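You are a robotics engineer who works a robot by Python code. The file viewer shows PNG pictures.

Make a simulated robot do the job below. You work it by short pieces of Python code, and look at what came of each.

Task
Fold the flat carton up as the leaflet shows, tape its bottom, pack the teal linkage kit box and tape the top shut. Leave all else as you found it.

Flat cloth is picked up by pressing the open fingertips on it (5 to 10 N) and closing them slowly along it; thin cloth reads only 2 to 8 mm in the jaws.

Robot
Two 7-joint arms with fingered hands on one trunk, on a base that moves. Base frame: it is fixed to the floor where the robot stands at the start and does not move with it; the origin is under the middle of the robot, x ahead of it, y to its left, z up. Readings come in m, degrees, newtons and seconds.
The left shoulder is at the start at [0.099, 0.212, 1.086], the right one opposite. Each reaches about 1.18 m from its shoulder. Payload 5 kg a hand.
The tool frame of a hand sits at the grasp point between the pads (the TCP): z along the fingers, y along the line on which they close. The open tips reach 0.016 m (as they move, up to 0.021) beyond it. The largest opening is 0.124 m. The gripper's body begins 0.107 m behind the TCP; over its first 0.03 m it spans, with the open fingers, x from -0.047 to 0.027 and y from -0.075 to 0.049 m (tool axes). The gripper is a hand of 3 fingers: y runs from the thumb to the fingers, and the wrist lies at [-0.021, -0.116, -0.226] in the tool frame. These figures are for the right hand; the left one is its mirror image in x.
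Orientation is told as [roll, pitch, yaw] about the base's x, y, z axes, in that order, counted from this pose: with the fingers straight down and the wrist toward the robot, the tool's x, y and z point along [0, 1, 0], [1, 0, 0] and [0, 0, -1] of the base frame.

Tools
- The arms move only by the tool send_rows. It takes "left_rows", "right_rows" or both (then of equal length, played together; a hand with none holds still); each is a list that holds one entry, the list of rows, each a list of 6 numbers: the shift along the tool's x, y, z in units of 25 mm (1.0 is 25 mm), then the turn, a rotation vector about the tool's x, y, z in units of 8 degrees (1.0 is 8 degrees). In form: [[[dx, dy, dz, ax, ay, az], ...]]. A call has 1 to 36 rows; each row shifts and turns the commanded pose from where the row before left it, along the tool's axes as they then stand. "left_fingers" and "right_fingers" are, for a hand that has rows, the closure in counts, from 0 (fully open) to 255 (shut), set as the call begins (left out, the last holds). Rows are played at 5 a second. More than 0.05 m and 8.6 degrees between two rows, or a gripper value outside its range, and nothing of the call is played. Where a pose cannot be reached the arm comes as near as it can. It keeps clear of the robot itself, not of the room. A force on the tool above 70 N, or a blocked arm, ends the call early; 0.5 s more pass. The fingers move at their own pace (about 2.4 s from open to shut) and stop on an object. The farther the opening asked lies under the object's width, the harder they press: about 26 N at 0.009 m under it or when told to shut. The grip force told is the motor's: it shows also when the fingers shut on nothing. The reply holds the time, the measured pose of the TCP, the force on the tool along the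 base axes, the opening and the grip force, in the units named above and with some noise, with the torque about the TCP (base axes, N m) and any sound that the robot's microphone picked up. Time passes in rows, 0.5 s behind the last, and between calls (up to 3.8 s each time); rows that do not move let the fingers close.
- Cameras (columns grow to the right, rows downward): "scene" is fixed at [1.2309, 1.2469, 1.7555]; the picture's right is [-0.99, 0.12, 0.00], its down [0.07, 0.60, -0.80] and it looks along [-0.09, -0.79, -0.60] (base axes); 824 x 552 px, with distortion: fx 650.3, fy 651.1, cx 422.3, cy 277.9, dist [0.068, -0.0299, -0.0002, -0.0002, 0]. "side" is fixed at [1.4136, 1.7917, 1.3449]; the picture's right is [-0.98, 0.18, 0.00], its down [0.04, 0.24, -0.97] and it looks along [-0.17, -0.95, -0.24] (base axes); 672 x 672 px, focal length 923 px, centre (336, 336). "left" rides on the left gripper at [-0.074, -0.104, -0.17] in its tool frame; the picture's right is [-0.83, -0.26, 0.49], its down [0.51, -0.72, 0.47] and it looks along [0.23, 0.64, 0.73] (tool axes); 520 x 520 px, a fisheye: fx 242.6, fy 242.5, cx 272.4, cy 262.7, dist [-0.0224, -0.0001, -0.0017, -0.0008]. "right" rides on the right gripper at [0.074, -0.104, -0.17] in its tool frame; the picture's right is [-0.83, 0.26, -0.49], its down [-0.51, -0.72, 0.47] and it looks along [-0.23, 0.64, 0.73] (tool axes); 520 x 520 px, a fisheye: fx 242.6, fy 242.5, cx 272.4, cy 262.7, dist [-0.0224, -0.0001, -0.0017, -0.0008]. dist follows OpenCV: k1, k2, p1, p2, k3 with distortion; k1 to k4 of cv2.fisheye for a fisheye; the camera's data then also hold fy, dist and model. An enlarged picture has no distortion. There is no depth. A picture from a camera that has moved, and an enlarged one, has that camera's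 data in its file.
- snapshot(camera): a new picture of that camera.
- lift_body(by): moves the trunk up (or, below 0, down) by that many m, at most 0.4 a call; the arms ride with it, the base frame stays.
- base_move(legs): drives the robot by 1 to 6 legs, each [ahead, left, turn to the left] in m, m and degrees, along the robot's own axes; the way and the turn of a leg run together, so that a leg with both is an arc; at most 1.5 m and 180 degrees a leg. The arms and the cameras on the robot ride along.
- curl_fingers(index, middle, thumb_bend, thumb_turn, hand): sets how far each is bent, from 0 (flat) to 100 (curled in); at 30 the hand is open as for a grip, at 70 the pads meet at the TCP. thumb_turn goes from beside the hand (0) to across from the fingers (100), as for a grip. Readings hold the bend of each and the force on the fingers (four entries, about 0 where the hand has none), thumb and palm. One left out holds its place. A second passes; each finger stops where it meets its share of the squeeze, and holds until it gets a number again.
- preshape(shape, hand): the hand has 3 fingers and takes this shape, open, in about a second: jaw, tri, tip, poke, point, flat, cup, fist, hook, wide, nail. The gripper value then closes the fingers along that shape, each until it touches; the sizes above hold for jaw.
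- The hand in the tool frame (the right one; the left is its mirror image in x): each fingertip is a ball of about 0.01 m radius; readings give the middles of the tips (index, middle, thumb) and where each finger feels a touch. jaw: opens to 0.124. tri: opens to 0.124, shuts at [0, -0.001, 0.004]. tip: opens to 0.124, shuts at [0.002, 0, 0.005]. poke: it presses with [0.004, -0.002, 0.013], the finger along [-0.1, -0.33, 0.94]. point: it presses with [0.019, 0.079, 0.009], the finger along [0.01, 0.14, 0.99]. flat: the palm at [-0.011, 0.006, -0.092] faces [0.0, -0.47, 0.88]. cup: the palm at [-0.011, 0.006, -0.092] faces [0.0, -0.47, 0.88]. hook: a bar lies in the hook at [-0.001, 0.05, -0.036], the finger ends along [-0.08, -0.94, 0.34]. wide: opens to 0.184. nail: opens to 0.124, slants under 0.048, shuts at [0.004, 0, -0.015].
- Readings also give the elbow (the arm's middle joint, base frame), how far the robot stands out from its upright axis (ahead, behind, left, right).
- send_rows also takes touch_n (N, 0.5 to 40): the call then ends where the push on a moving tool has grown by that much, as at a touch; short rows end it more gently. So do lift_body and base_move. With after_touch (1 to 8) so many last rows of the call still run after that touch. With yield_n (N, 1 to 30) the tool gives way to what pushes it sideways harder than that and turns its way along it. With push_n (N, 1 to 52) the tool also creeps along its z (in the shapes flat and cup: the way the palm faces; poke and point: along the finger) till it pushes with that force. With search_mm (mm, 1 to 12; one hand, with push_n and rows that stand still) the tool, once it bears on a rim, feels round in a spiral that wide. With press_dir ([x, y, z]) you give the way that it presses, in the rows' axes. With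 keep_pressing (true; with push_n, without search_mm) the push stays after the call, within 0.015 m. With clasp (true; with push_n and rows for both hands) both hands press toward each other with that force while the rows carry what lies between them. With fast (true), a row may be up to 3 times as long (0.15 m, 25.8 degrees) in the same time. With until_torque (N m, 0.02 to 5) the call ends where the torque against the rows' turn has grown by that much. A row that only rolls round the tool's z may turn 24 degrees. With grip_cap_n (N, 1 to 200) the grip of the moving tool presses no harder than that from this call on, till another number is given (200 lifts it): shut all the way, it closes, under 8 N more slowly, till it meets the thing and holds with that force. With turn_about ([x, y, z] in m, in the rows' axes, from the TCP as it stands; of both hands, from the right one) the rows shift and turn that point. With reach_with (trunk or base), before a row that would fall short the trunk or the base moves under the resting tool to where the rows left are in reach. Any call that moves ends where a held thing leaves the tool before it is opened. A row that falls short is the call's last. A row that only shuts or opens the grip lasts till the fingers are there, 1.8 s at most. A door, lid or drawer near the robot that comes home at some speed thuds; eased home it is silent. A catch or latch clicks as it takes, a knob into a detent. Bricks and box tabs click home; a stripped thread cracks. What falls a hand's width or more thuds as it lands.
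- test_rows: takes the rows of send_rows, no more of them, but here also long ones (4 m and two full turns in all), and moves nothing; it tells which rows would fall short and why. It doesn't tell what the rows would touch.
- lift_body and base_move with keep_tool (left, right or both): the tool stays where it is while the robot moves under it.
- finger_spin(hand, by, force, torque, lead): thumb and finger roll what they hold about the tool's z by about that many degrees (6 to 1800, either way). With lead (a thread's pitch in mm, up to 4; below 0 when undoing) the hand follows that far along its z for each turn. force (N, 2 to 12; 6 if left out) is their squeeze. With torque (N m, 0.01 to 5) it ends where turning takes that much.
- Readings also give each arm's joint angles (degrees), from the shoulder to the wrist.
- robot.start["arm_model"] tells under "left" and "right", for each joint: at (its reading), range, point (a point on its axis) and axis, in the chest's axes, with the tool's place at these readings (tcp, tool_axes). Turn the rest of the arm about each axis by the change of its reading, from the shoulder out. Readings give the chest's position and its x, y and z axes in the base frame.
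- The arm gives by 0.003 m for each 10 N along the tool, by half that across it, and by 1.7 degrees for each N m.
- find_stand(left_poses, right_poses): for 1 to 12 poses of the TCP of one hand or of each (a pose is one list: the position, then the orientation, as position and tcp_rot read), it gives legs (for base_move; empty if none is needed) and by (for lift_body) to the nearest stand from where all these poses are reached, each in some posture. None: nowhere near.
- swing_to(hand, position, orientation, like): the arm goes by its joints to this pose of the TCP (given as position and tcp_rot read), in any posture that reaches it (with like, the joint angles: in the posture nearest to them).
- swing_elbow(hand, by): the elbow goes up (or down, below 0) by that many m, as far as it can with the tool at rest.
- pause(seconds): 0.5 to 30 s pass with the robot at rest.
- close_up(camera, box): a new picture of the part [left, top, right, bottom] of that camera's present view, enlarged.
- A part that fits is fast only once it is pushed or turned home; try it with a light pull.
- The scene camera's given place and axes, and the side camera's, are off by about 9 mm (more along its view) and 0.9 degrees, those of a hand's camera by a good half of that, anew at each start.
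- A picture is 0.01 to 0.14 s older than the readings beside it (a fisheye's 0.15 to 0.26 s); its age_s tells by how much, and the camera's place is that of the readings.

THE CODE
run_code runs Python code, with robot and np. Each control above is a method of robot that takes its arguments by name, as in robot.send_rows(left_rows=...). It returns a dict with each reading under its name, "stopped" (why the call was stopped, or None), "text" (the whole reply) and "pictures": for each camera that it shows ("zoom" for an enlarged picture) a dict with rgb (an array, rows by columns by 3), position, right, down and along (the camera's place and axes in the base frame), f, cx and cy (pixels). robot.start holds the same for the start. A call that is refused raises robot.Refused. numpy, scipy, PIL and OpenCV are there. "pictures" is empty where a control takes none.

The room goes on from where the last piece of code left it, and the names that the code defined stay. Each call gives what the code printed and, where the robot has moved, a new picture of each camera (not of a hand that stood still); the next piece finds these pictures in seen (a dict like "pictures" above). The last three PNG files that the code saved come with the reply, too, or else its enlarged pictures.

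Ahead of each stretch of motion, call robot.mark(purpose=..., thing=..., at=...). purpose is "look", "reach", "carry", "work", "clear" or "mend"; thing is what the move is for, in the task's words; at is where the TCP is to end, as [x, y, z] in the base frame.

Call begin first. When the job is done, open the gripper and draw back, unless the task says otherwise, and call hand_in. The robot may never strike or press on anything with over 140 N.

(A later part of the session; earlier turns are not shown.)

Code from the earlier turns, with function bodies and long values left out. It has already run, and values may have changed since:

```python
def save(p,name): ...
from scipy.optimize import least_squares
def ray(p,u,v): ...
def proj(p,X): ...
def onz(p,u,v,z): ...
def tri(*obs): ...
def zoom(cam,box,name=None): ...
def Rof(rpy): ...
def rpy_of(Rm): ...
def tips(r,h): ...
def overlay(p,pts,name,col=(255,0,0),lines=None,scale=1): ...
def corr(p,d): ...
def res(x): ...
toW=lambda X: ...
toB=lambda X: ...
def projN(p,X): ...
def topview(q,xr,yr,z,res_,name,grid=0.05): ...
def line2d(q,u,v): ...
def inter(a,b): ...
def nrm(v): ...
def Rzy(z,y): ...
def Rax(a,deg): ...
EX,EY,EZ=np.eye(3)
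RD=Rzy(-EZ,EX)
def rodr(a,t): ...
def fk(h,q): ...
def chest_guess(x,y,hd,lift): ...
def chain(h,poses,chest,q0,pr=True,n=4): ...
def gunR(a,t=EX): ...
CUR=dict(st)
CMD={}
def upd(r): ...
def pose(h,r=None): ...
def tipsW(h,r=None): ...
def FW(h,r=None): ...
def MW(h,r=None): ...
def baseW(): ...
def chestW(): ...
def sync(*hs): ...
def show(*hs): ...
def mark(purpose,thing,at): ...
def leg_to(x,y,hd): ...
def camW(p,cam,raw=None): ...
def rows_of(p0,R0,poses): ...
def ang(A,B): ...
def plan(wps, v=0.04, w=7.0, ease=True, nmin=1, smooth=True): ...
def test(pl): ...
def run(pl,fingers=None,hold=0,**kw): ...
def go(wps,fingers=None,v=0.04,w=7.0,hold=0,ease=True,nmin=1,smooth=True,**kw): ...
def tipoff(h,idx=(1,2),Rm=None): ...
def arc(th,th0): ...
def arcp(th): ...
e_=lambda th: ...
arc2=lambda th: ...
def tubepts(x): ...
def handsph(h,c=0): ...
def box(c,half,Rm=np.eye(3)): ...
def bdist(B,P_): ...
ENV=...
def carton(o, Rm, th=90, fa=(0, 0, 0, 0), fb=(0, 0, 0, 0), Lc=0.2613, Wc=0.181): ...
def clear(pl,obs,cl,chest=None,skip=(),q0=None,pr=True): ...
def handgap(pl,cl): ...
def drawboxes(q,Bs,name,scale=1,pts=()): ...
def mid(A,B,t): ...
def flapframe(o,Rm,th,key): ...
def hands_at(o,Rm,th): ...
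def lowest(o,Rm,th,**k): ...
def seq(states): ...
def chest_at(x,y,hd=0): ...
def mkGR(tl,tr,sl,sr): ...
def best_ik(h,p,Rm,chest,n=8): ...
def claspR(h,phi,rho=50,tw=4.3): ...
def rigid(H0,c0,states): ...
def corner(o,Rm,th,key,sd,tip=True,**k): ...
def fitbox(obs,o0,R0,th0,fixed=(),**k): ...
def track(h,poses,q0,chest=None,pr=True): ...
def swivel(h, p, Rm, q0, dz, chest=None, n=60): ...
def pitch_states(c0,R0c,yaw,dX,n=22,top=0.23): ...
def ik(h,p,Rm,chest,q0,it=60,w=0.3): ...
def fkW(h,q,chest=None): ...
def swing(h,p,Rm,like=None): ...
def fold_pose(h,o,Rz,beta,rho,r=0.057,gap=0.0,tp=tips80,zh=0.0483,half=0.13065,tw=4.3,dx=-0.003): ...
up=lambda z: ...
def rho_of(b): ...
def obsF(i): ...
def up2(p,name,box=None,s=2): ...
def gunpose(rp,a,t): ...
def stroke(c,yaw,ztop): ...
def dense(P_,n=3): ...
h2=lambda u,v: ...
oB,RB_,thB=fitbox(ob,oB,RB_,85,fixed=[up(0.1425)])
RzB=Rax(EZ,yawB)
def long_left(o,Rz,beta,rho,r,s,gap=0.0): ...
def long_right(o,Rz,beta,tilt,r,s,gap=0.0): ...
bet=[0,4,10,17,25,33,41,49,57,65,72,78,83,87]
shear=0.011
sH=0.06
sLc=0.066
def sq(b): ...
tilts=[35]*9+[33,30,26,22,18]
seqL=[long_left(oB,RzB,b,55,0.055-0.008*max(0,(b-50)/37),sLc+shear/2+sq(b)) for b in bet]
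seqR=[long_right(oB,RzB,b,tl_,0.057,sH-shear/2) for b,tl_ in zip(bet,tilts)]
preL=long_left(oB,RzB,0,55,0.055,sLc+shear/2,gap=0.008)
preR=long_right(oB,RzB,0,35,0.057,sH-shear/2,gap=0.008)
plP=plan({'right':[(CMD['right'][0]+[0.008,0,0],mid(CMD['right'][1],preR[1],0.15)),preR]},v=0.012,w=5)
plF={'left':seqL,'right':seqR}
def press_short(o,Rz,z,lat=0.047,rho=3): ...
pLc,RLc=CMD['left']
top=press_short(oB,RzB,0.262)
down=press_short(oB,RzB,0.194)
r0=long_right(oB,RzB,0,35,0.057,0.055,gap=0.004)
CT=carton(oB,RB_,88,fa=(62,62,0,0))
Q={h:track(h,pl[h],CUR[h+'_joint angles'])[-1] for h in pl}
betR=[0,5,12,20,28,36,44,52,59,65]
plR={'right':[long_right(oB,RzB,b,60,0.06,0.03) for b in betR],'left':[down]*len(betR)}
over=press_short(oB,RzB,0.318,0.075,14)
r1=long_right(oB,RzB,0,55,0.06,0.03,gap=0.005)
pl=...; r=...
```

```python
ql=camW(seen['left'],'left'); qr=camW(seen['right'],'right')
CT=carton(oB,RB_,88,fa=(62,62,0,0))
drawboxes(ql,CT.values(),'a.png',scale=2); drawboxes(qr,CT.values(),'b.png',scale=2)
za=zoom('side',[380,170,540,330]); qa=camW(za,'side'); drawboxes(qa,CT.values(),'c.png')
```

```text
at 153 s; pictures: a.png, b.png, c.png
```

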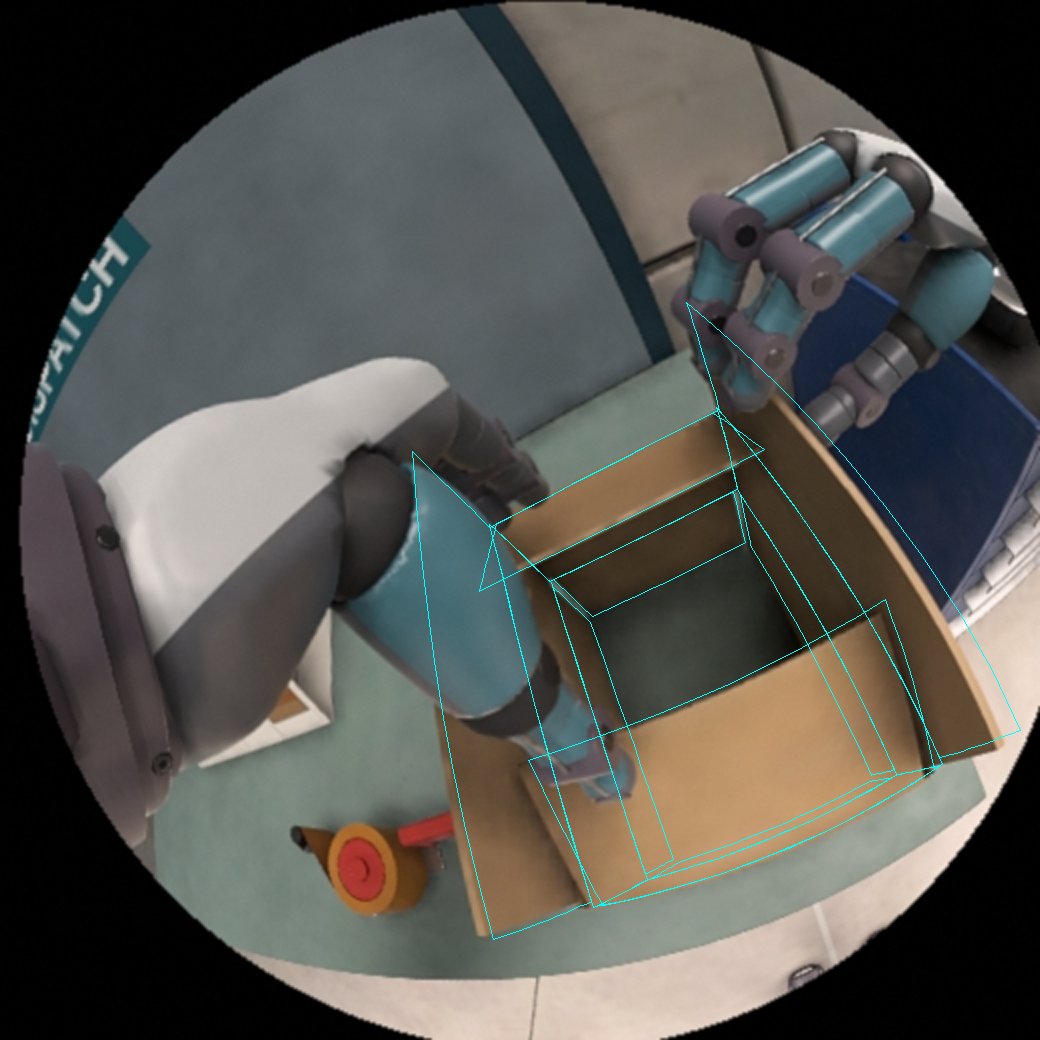

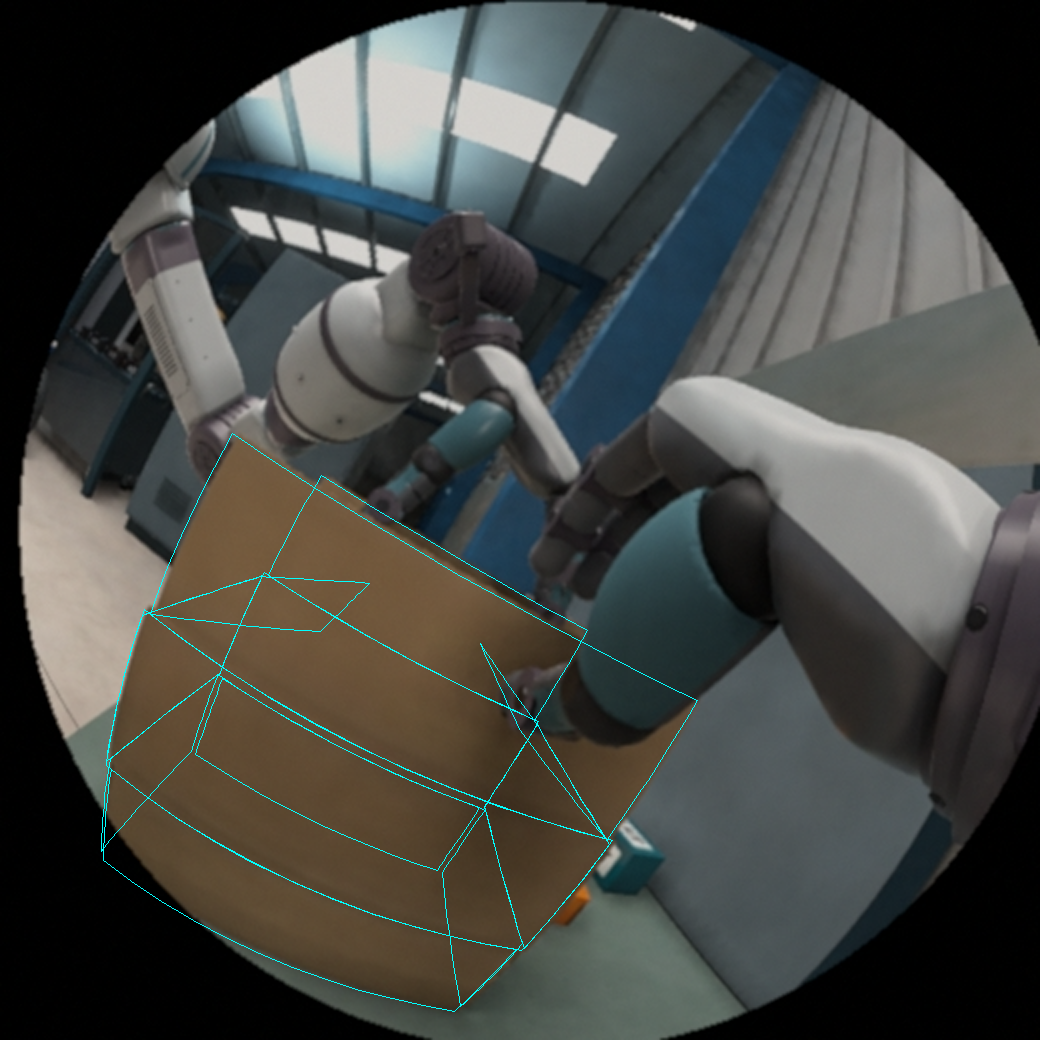

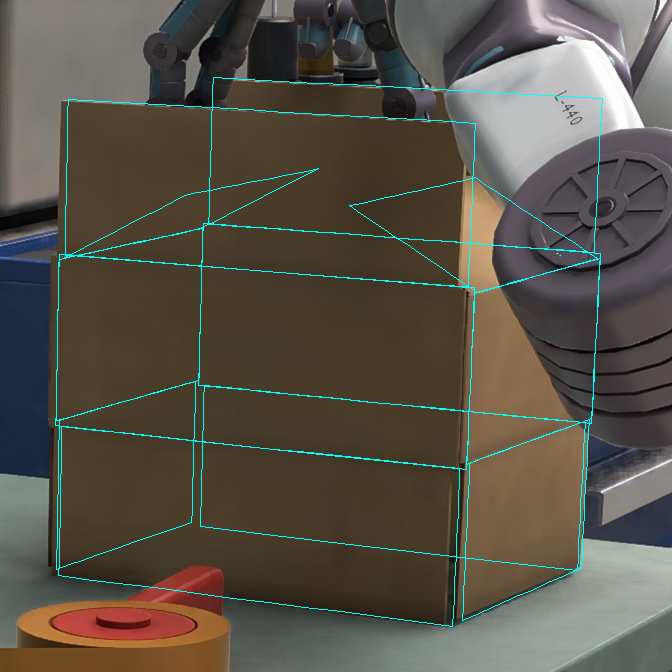

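```python
mark('work','short bottom flaps',down[0])
r=go({'left':[down]},v=0.01,hold=1,touch_n=14); show('left'); print(tipsW('left'))
if not r['stopped']:
    plR={'right':[long_right(oB,RzB,b,55,0.06,0.03) for b in betR]}
    mark('work','long bottom flaps',plR['right'][-1][0])
    r=run(plR,hold=1,touch_n=11); show()
```

```text
t 156.8 stopped: None
left p [ 0.2131 -0.477   0.1959] z [ 0.01 -0.06 -1.  ] y [1.   0.01 0.01] F [ 2.3 -1.3  4.7] M [ 0.04 -0.   -0.02] w 0.1177 g 0.0 ff [0.0, 1.8, 0.0, 0.1, 2.3, 0.0] q [ 63.  27. -44. 110.  28. -95.  50.]
[[ 0.2843 -0.4849  0.1933]
 [ 0.2847 -0.4609  0.1906]
 [ 0.1407 -0.4777  0.1933]]
t 160.6 stopped: None
left p [ 0.2119 -0.4777  0.1967] z [ 0.01 -0.06 -1.  ] y [1.   0.02 0.01] F [-0.4  1.1  4.7] M [0.07 0.05 0.02] w 0.1128 g 0.0 ff [0.1, 1.9, 0.0, 0.1, 2.5, 0.0] q [ 63.  27. -44. 110.  28. -95.  50.]
right p [ 0.2398 -0.5456  0.262 ] z [ 0.    0.82 -0.57] y [-0.    0.57  0.82] F [-0.4 -3.7  3.5] M [-0.17 -0.03  0.  ] w 0.0487 g 0.1 ff [0.1, 0.1, 0.0, 0.0, 4.2, 0.0] q [ 56.  20. -20.  79. 116. -73. -68.]
at 161 s; pictures: scene, right, left, side
```

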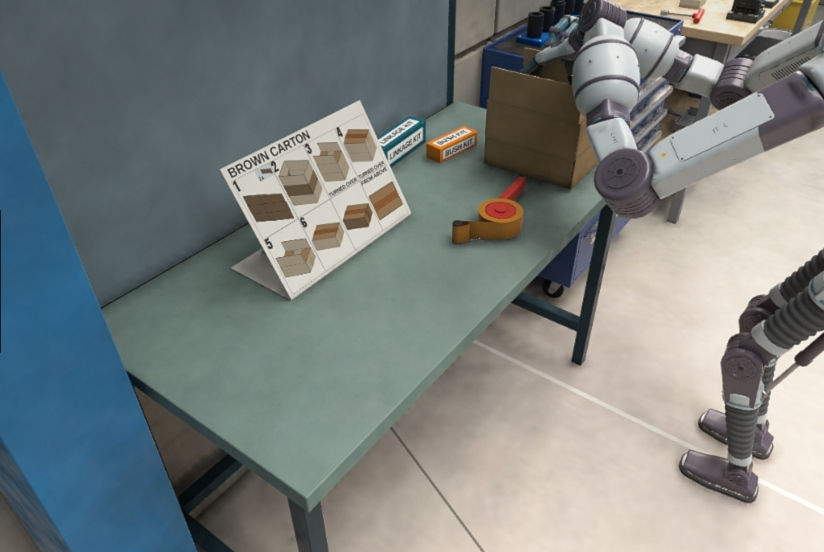

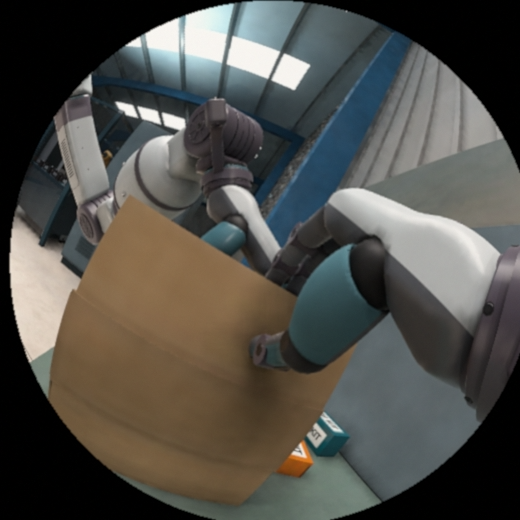

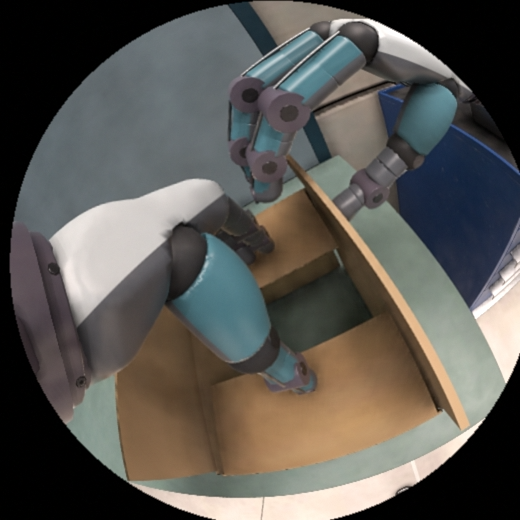

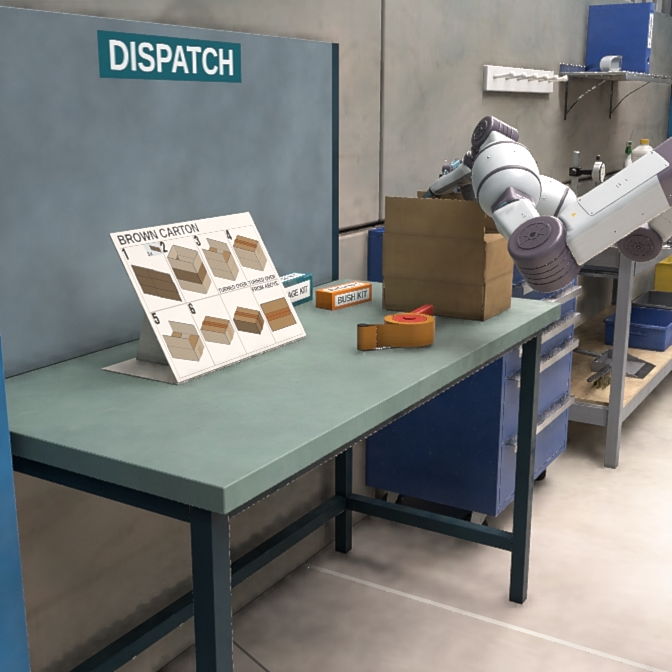

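```python
ql=camW(seen['left'],'left'); qr=camW(seen['right'],'right')
up2(seen['left'],'a.png'); 
za=zoom('side',[370,170,530,330],'b.png'); qa=camW(za,'side')
zb=zoom('scene',[470,40,630,200],'c.png'); qb=camW(zb,'scene')
print(CUR.get('right_touch'),CUR.get('left_touch'),tipsW('right'))
```

```text
[None, None, [0.0022, -0.0328, 0.0129]] [None, [0.0211, 0.075, 0.0154], [0.0045, -0.0742, 0.0123]] [[ 0.2322 -0.5228  0.2866]
 [ 0.2548 -0.5224  0.2871]
 [ 0.2382 -0.5636  0.2315]]
at 163 s; pictures: a.png, b.png, c.png
```

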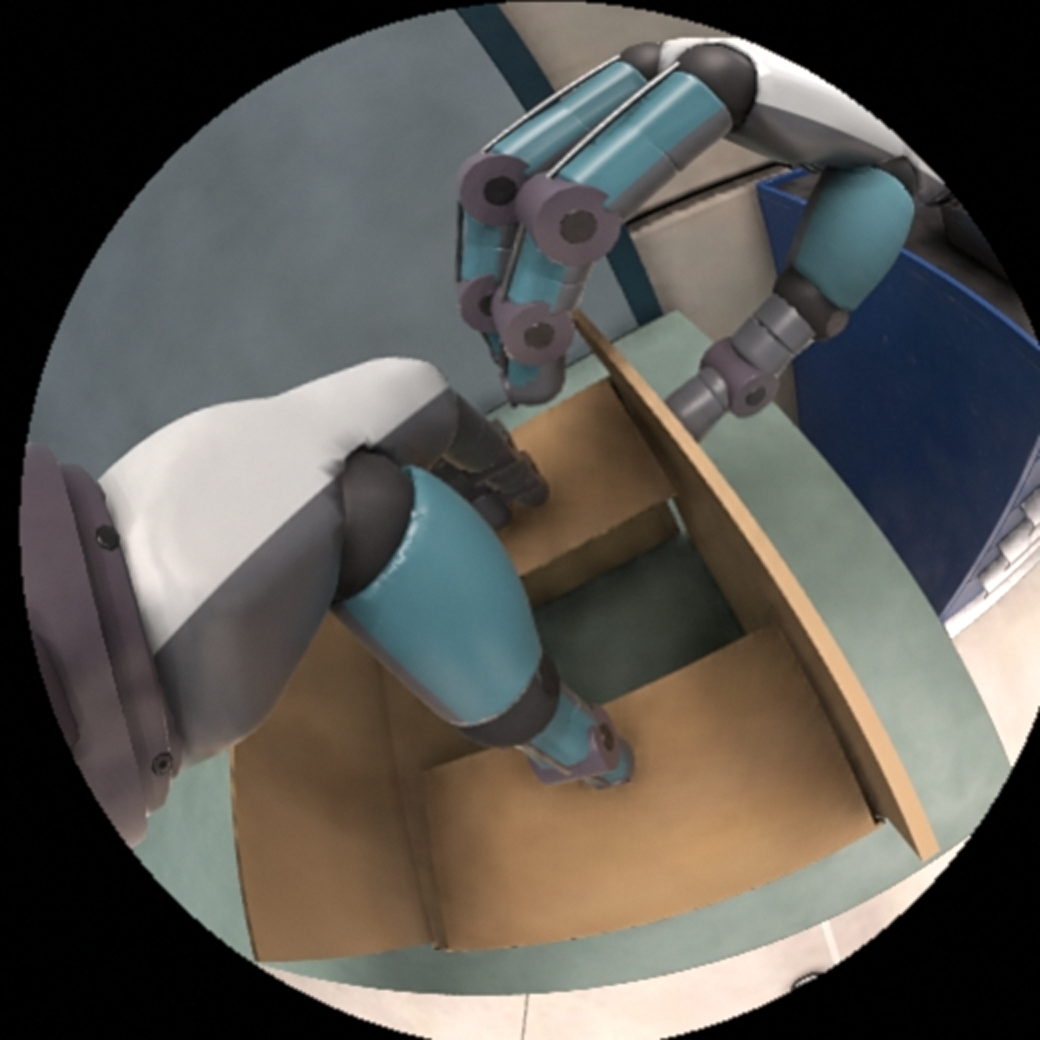

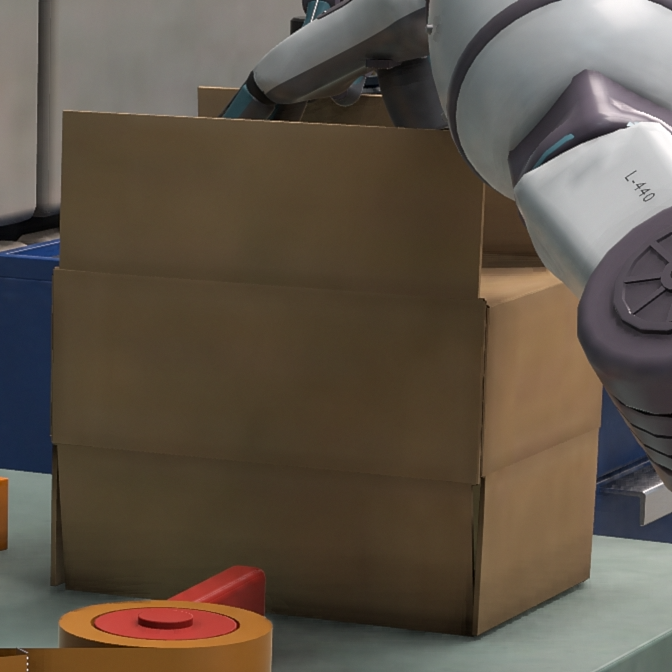

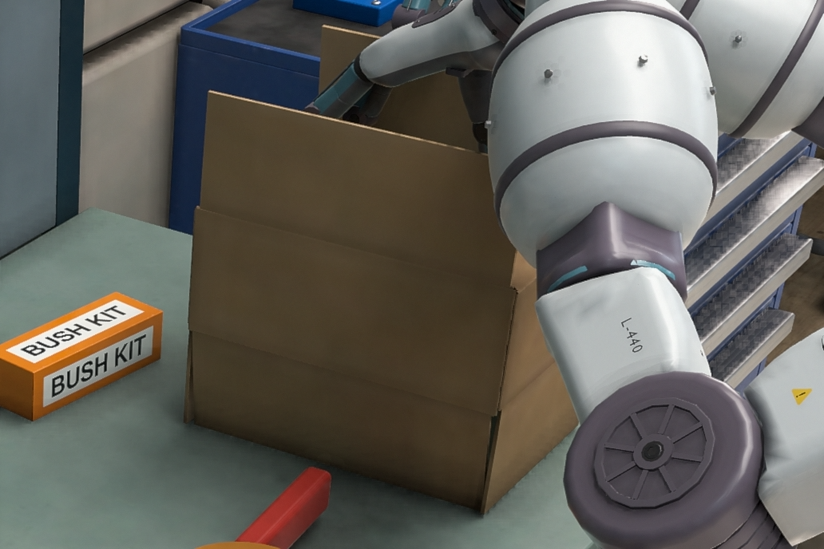

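```python
FL=0.088
def cpt(o,Rm,th,fa,key,sd,tip=True,fb=(0,0,0,0)):
    c,hf,F=carton(o,Rm,th,fa=fa,fb=fb)[key]
    if key[0]=='w': return c+F[:,0]*hf[0]*sd+F[:,2]*hf[2]*(1 if tip else -1)
    return c+F[:,0]*hf[0]*sd+F[:,2]*(-hf[2]+(FL if tip else 0))
def fit2(obs,x0,z=0.1425,free=None,R0=np.eye(3)):
    # x: X,Y,yaw,th,fa0..3
    x0=np.array(x0,float); free=list(range(8)) if free is None else free
    def un(y):
        x=x0.copy(); x[free]=y; return x
    def f(y):
        x=un(y); o=np.array([x[0],x[1],z]); Rm=Rax(EZ,x[2])@R0; r=[]
        for qq_,key,sd,tip,uv in obs:
            X=cpt(o,Rm,x[3],x[4:],key,sd,tip); r+=list((projN(qq_,X)-uv)/qq_['f']*np.linalg.norm(X-qq_['position'])*1000)
        return np.r_[r,(y-x0[free])[2:]*0.01]
    s=least_squares(f,x0[free],loss='soft_l1',f_scale=2); print('fit mm: max %.1f rms %.1f'%(np.abs(s.fun).max(),np.sqrt(np.mean(s.fun**2)))); return un(s.x)
ob=[(ql,'a+y',-1,1,h2(257,961)),(ql,'a-x',1,0,h2(443,949)),(ql,'a-x',-1,0,h2(876,824)),(ql,'a-x',1,1,h2(423,770)),(ql,'a-x',-1,1,h2(779,626)),(ql,'a-y',-1,1,h2(928,858)),(ql,'a-y',1,1,h2(577,315)),(ql,'a+x',-1,0,h2(610,378)),(ql,'a+x',-1,1,h2(676,494)),
(qa,'a+y',1,1,(63,111)),(qa,'w+y',1,1,(54,268)),(qa,'w+y',-1,1,(486,301)),(qa,'w+y',-1,0,(481,484)),(qa,'w+y',1,0,(51,442)),(qa,'a-y',1,1,(198,87)),
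(qb,'a+y',1,1,(209,92)),(qb,'w+y',1,1,(197,207)),(qb,'w+y',-1,1,(516,289)),(qb,'w+y',-1,0,(498,414)),(qb,'w+y',1,0,(189,329)),(qb,'a-y',1,1,(322,26))]
xb=fit2(ob,[0.21,-0.48,0,90,100,100,0,20]); print(xb)
```

```text
fit mm: max 27.7 rms 5.5
[  0.2128  -0.4663   1.9893  87.8542 102.1684  95.5948  -0.4056   6.087 ]
at 163 s; pictures: none, as the robot has not moved
```

```python
def boxof(x,z=0.1425,R0=np.eye(3)): return carton(np.array([x[0],x[1],z]),Rax(EZ,x[2])@R0,x[3],fa=x[4:])
for qq_,key,sd,tip,uv in ob:
    X=cpt(np.array([xb[0],xb[1],0.1425]),Rax(EZ,xb[2]),xb[3],xb[4:],key,sd,tip); print(key,sd,tip,np.round((projN(qq_,X)-uv)/qq_['f']*np.linalg.norm(X-qq_['position'])*1000,1))
drawboxes(ql,boxof(xb).values(),'a.png',scale=2,pts=tipsW('right')); drawboxes(qr,boxof(xb).values(),'b.png',scale=2)
```

```text
a+y -1 1 [0.2 0.9]
a-x 1 0 [2.1 0.2]
a-x -1 0 [-0.2  1. ]
a-x 1 1 [-0.4  2.8]
a-x -1 1 [-0.1 -0.2]
a-y -1 1 [1.  0.1]
a-y 1 1 [-24.9 -27.7]
a+x -1 0 [-2.9 -0.4]
a+x -1 1 [-0.1  0. ]
a+y 1 1 [0.7 0.8]
w+y 1 1 [ 1.1 -1.6]
w+y -1 1 [-0.3 -1.7]
w+y -1 0 [-1.9 -0.6]
w+y 1 0 [ 1.3 -0.9]
a-y 1 1 [1.  2.3]
a+y 1 1 [-0.7  0.4]
w+y 1 1 [-0.1 -2.4]
w+y -1 1 [-0.7 -2.5]
w+y -1 0 [-2.4  0. ]
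w+y 1 0 [ 0.2 -1.6]
a-y 1 1 [0.4 2.2]
at 163 s; pictures: a.png, b.png
```

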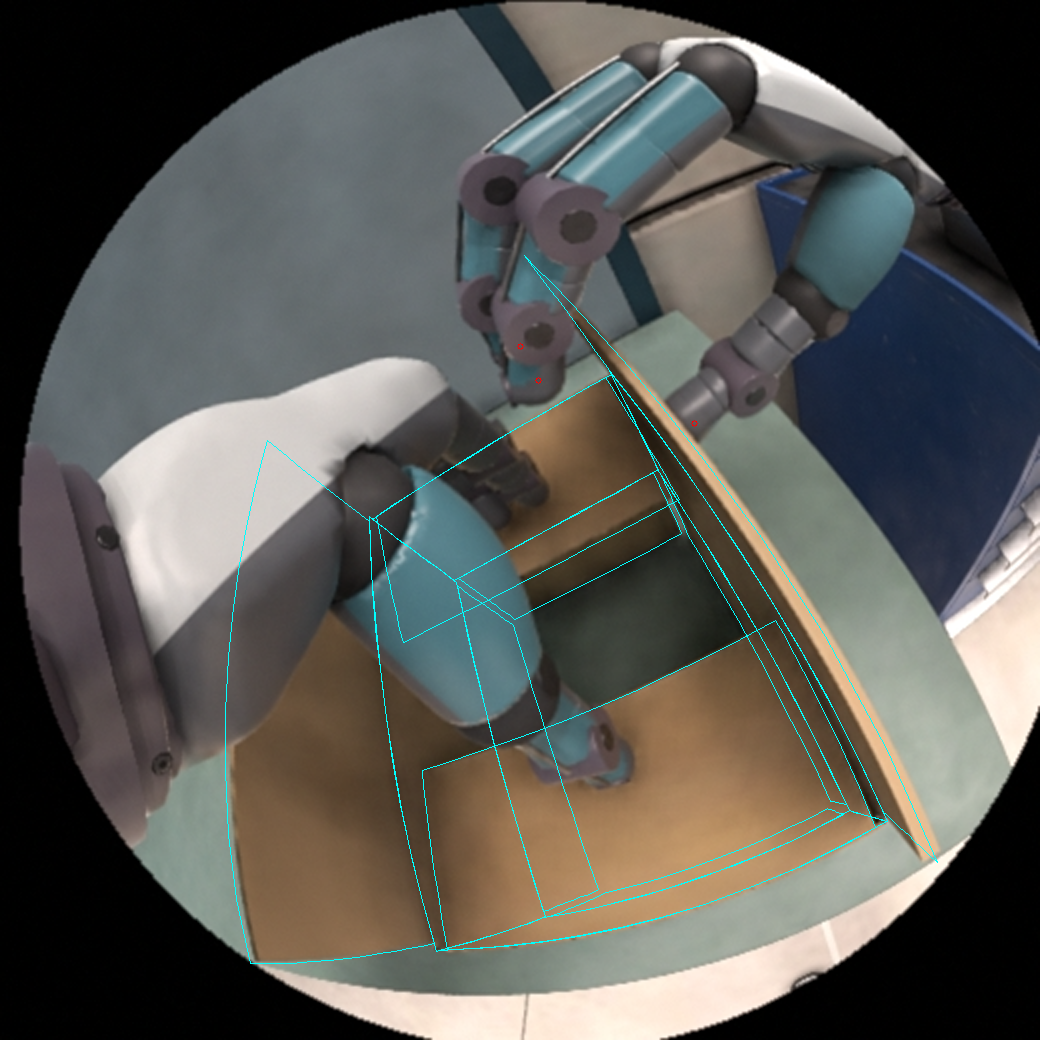

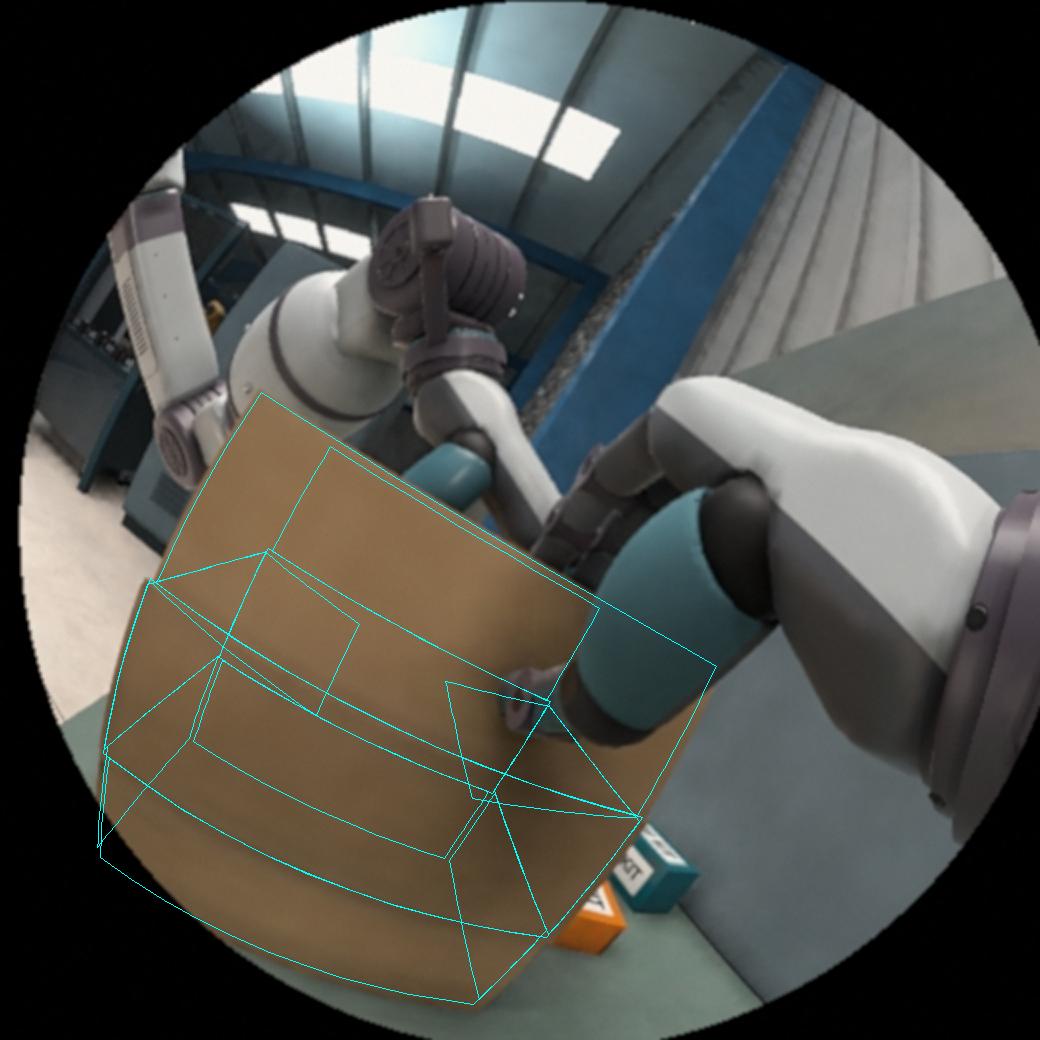

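```python
oB=np.array([xb[0],xb[1],0.1425]); yawB=xb[2]; RzB=Rax(EZ,yawB)
sync('right')
mark('mend','short bottom flaps',[0.213,-0.475,0.135])
r1=long_right(oB,RzB,0,45,0.06,0.05,gap=0.012)
go({'right':[(CMD['right'][0]+[0,-0.016,0.003],CMD['right'][1]),r1]},v=0.008)
upd(robot.preshape(shape='wide',hand='left')); print(CUR['left_fingertips']); show('left'); print(tipsW('left'))
```

```text
[[-0.0083, 0.0991, -0.0157], [0.015, 0.098, -0.0155], [0.0004, -0.1023, -0.0178]]
t 166.7 stopped: None
left p [ 0.2133 -0.4769  0.1949] z [ 0.01 -0.06 -1.  ] y [1.   0.01 0.01] F [-1.  -0.6  0.9] M [ 0.03 -0.04 -0.01] w 0.1756 g 0.1 ff [0.0, 0.4, 0.1, 0.0, 0.2, 0.1] q [ 63.  27. -44. 110.  28. -95.  50.]
[[ 0.3124 -0.4829  0.2116]
 [ 0.311  -0.4597  0.21  ]
 [ 0.1109 -0.4768  0.2121]]
at 167 s; pictures: scene, right, left, side
```

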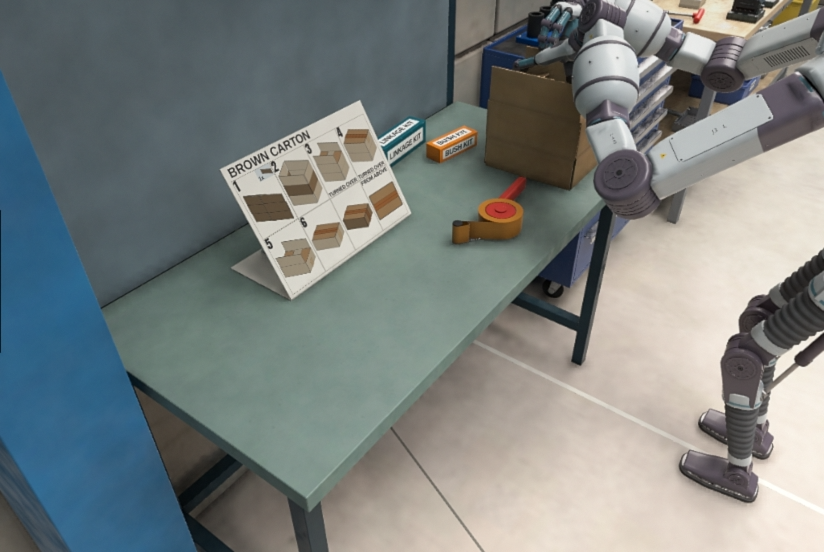

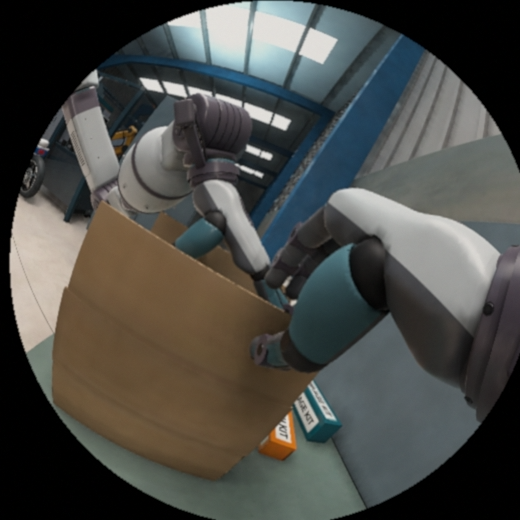

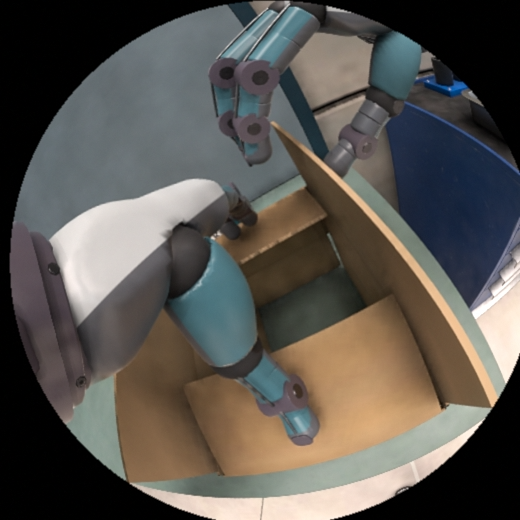

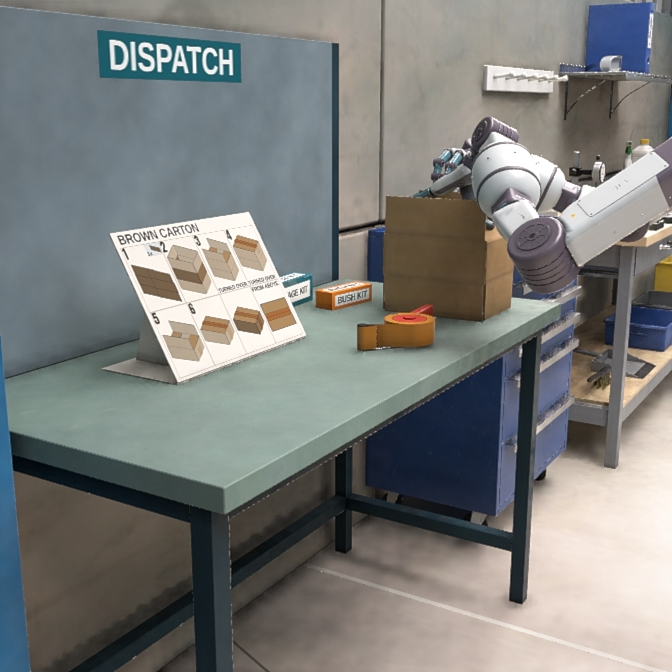

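```python
sync('left')
dn=press_short(oB,RzB,0.135,-0.006,12); dn=(dn[0]+[0.001,0,0],dn[1])
mark('work','short bottom flaps',dn[0])
r=go({'left':[dn]},v=0.006,w=3,hold=1,touch_n=24); show('left'); print(tipsW('left'),CUR['left_fingertips'])
save(robot.snapshot(camera='left')['pictures']['left'],'a.png')
upp=press_short(oB,RzB,0.225,0.0,12)
mark('clear','short bottom flaps',upp[0])
r=go({'left':[upp]},v=0.015,hold=1); show('left')
```

```text
t 170.1 stopped: None
left p [ 0.2151 -0.4713  0.1391] z [ 0.   -0.2  -0.98] y [ 1.    0.03 -0.  ] F [ 0.  -0.4  7.9] M [0.13 0.18 0.06] w 0.1838 g 0.1 ff [0.4, 4.0, 0.0, 0.1, 5.2, 0.0] q [ 55.  29. -40. 109.  30. -85.  51.]
[[ 0.316  -0.4726  0.1593]
 [ 0.3163 -0.4505  0.1528]
 [ 0.1119 -0.4699  0.1586]] [[-0.0081, 0.1007, -0.0194], [0.0149, 0.1016, -0.0174], [0.0003, -0.1032, -0.0196]]
t 172.3 stopped: None
left p [ 0.2135 -0.4662  0.2265] z [ 0.01 -0.2  -0.98] y [1.   0.03 0.  ] F [-0.1  0.   0.2] M [0. 0. 0.] w 0.1835 g 0.0 ff [0.0, 0.1, 0.1, 0.0, 0.0, 0.0] q [ 61.  28. -38. 112.  34. -93.  51.]
at 172 s; pictures: scene, left, side, a.png
```

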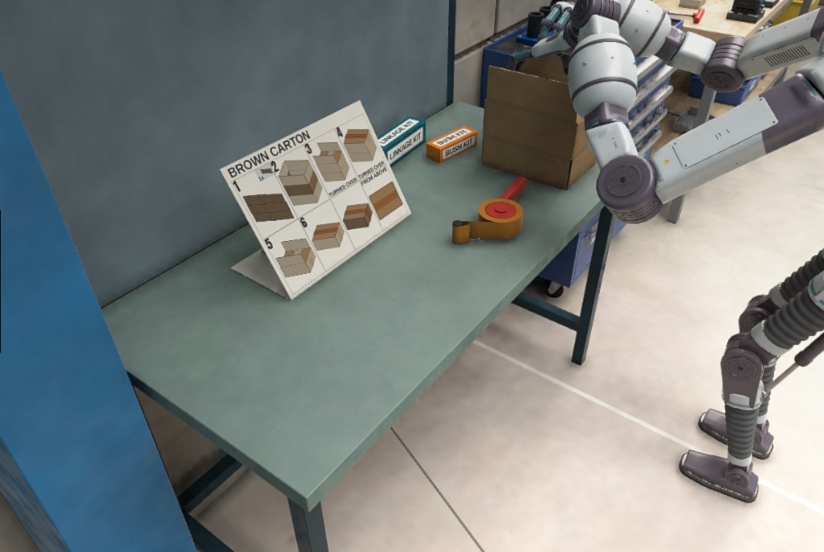

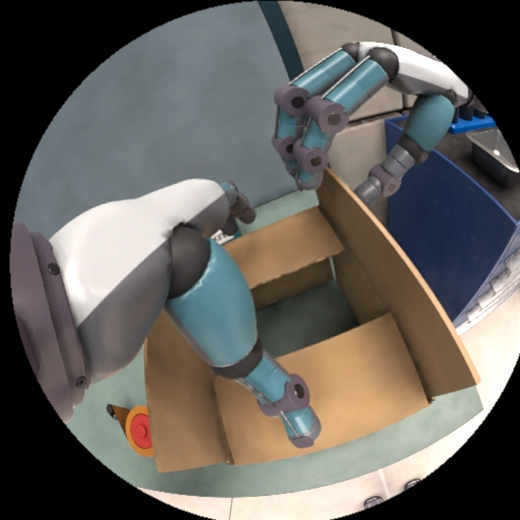

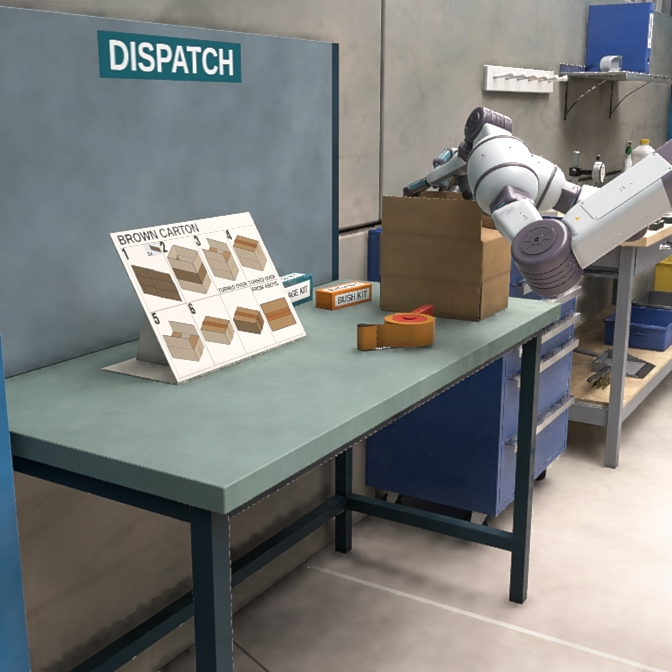

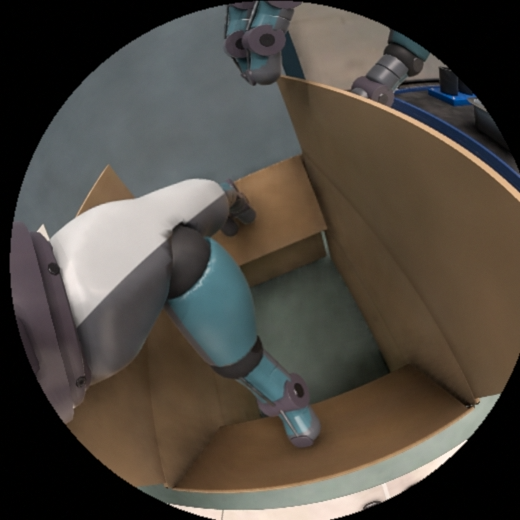

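```python
ql=camW(seen['left'],'left'); up2(seen['left'],'a.png'); 
za=zoom('side',[370,170,530,330],'b.png'); qa=camW(za,'side')
```

```text
at 172 s; pictures: a.png, b.png
```

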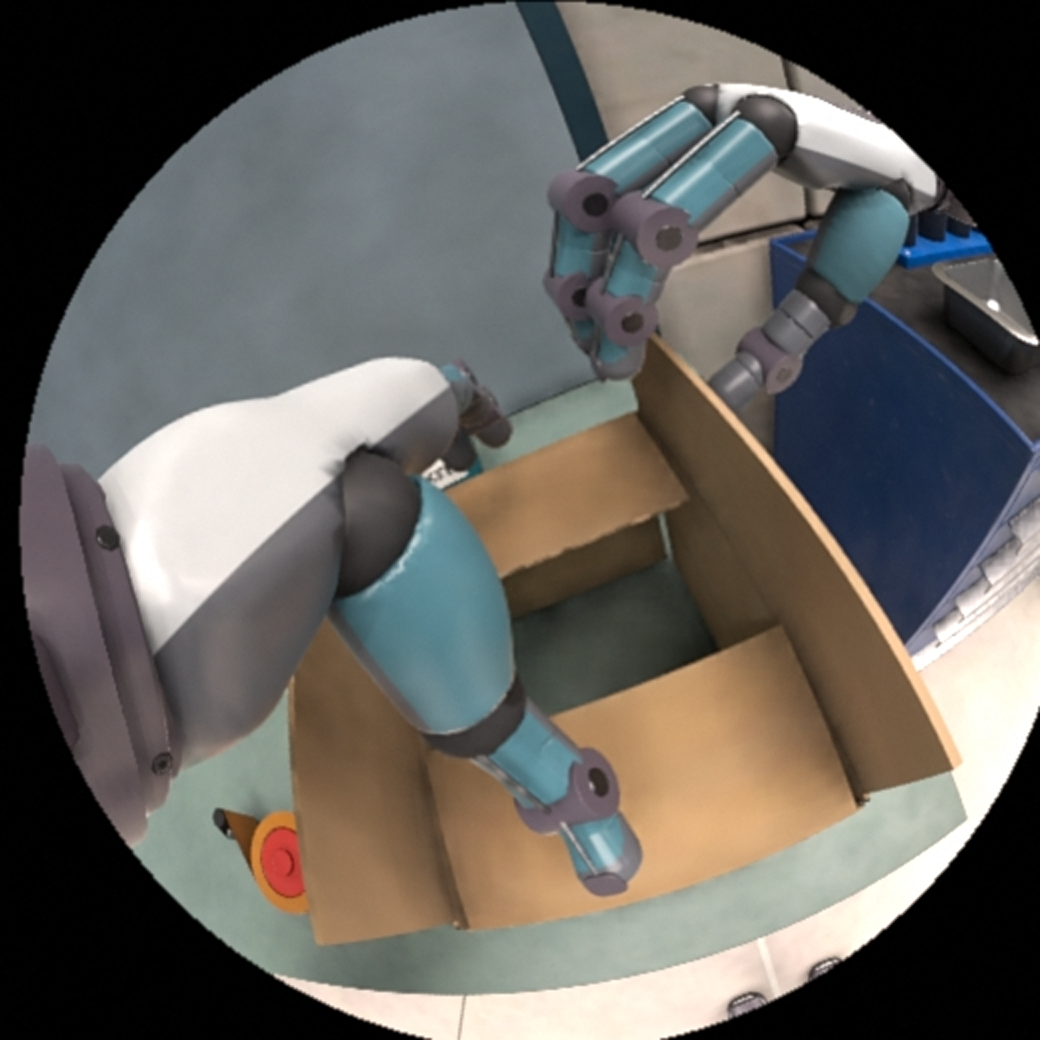

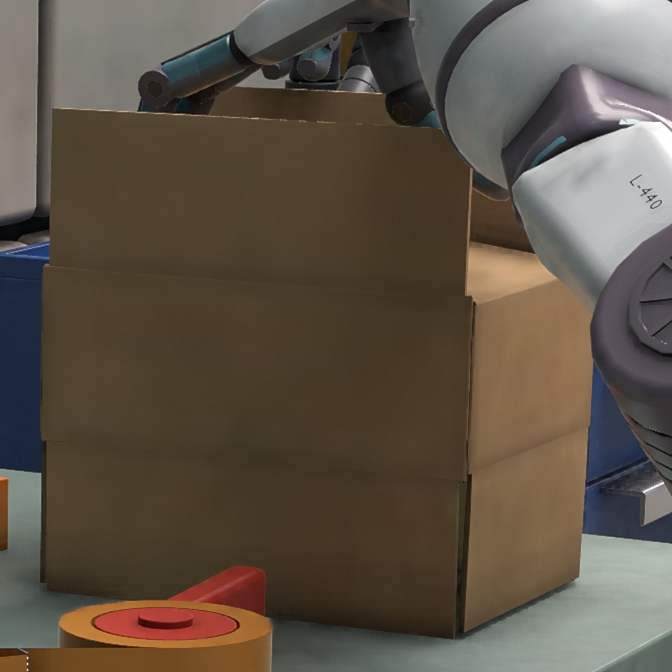

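```python
ob=[(ql,'a+y',-1,1,h2(317,944)),(ql,'a-x',1,0,h2(467,928)),(ql,'a-x',-1,0,h2(858,808)),(ql,'a-x',-1,1,h2(781,626)),(ql,'a-y',-1,1,h2(957,766)),(ql,'a+x',-1,0,h2(635,412)),(ql,'a+x',-1,1,h2(688,500)),
(qa,'a+y',1,1,(53,108)),(qa,'w+y',1,1,(44,265)),(qa,'w+y',-1,1,(472,296)),(qa,'w+y',-1,0,(467,481)),(qa,'w+y',1,0,(41,440))]
xb=fit2(ob,[0.21,-0.466,2,88,80,80,0,2]); print(xb)
```

```text
fit mm: max 2.3 rms 0.8
[ 0.2198 -0.4656  1.4656 88.2278 85.2326 80.8819 -1.6816 -0.7726]
at 172 s; pictures: none, as the robot has not moved
```

```python
oB=np.array([xb[0],xb[1],0.1425]); yawB=xb[2]; RzB=Rax(EZ,yawB); shear=0.181*np.cos(np.radians(xb[3]))
sync()
sH=0.06; sLc=0.064
def sq(b): return -shear*min(1,b/60)
bet=[0,4,9,15,21,27,34,41,49,57,65,72,78,83,87]
tilts=[35]*10+[33,30,26,22,18]
rr_=lambda b,a,c:a+(c-a)*np.clip((b-35)/50,0,1)
seqL=[long_left(oB,RzB,b,55,rr_(b,0.066,0.047),sLc+shear/2+sq(b)) for b in bet]
seqR=[long_right(oB,RzB,b,tl_,rr_(b,0.066,0.057),sH-shear/2) for b,tl_ in zip(bet,tilts)]
preL=long_left(oB,RzB,0,55,0.066,sLc+shear/2,gap=0.008); preR=long_right(oB,RzB,0,35,0.066,sH-shear/2,gap=0.006)
pLc,RLc=CMD['left']
pl=plan({'left':[(pLc+[0,0.02,0.075],mid(RLc,preL[1],0.15)),(oB*[1,1,0]+[0.04,0.105,0.32],mid(RLc,preL[1],0.7)),(preL[0]+[0,0.012,0.012],preL[1]),preL]},v=0.02,w=6)
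pl['right']=plan({'right':[preR]},nmin=len(pl['left']))['right']
clear(pl,boxof(xb),{'left':60,'right':156},chest=False); print(handgap(pl,{'left':60,'right':156}))
plF={'left':seqL,'right':seqR}; print(handgap(plF,{'left':80,'right':156}))
for h in pl: track(h,pl[h]+plF[h],CUR[h+'_joint angles'])
mark('reach','long bottom flaps',preL[0])
run(pl,fingers={'left':123},hold=1); show(); print(CUR['left_fingertips'],CUR['left_bend'])
```

```text
left [((0.007, 14, 11), 'a+y'), ((0.018, 0, 23), 'a+x'), ((0.018, 0, 33), 'a-x'), ((0.046, 14, 23), 'w+y'), ((0.051, 14, 23), 'w+x')] margin None maxerr None [ 61.  28. -38. 112.  34. -93.  51.]
right [((0.006, 14, 33), 'a-y'), ((0.049, 0, 33), 'a+x'), ((0.051, 1, 33), 'w-y'), ((0.088, 14, 33), 'w+x'), ((0.09, 0, 33), 'a-x')] margin None maxerr None [ 64.  22. -25.  74. 112. -78. -65.]
(0.043, 2)
(0.021, 14)
left end [ 48.  28. -15.  98.  62. -65.  46.] max step 4 min|q6| 65 max err 0.000 margins [105.  51. 110.  32.  96.  20. 119.]
right end [ 74.  18. -43.  73.  92. -77. -53.] max step 2 min|q6| 74 max err 0.000 margins [ 96.  41. 104.  69.  52.  37. 107.]
t 175.7 stopped: None
left p [ 0.2826 -0.3464  0.2573] z [ 0.03 -0.82 -0.57] y [ 0.99  0.08 -0.06] F [0.  0.4 0.3] M [-0.02  0.01  0.  ] w 0.0927 g 0.1 ff [0.0, 0.0, 0.0, 0.0, 0.0, 0.0] q [ 49.  29.  -8.  96.  65. -71.  42.]
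right p [ 0.2797 -0.5476  0.282 ] z [-0.02  0.58 -0.82] y [-0.02  0.82  0.58] F [ 0.3  0.4 -0.8] M [-0.02  0.04  0.02] w 0.0476 g 0.1 ff [0.0, 0.0, 0.0, 0.0, 0.0, 0.1] q [ 69.  22. -30.  73. 106. -79. -60.]
[[-0.008, 0.0576, 0.0041], [0.0157, 0.0571, 0.0042], [-0.0002, -0.0592, 0.003]] [39.0, 39.0, 41.0, 98.0]
at 176 s; pictures: scene, right, left, side
```

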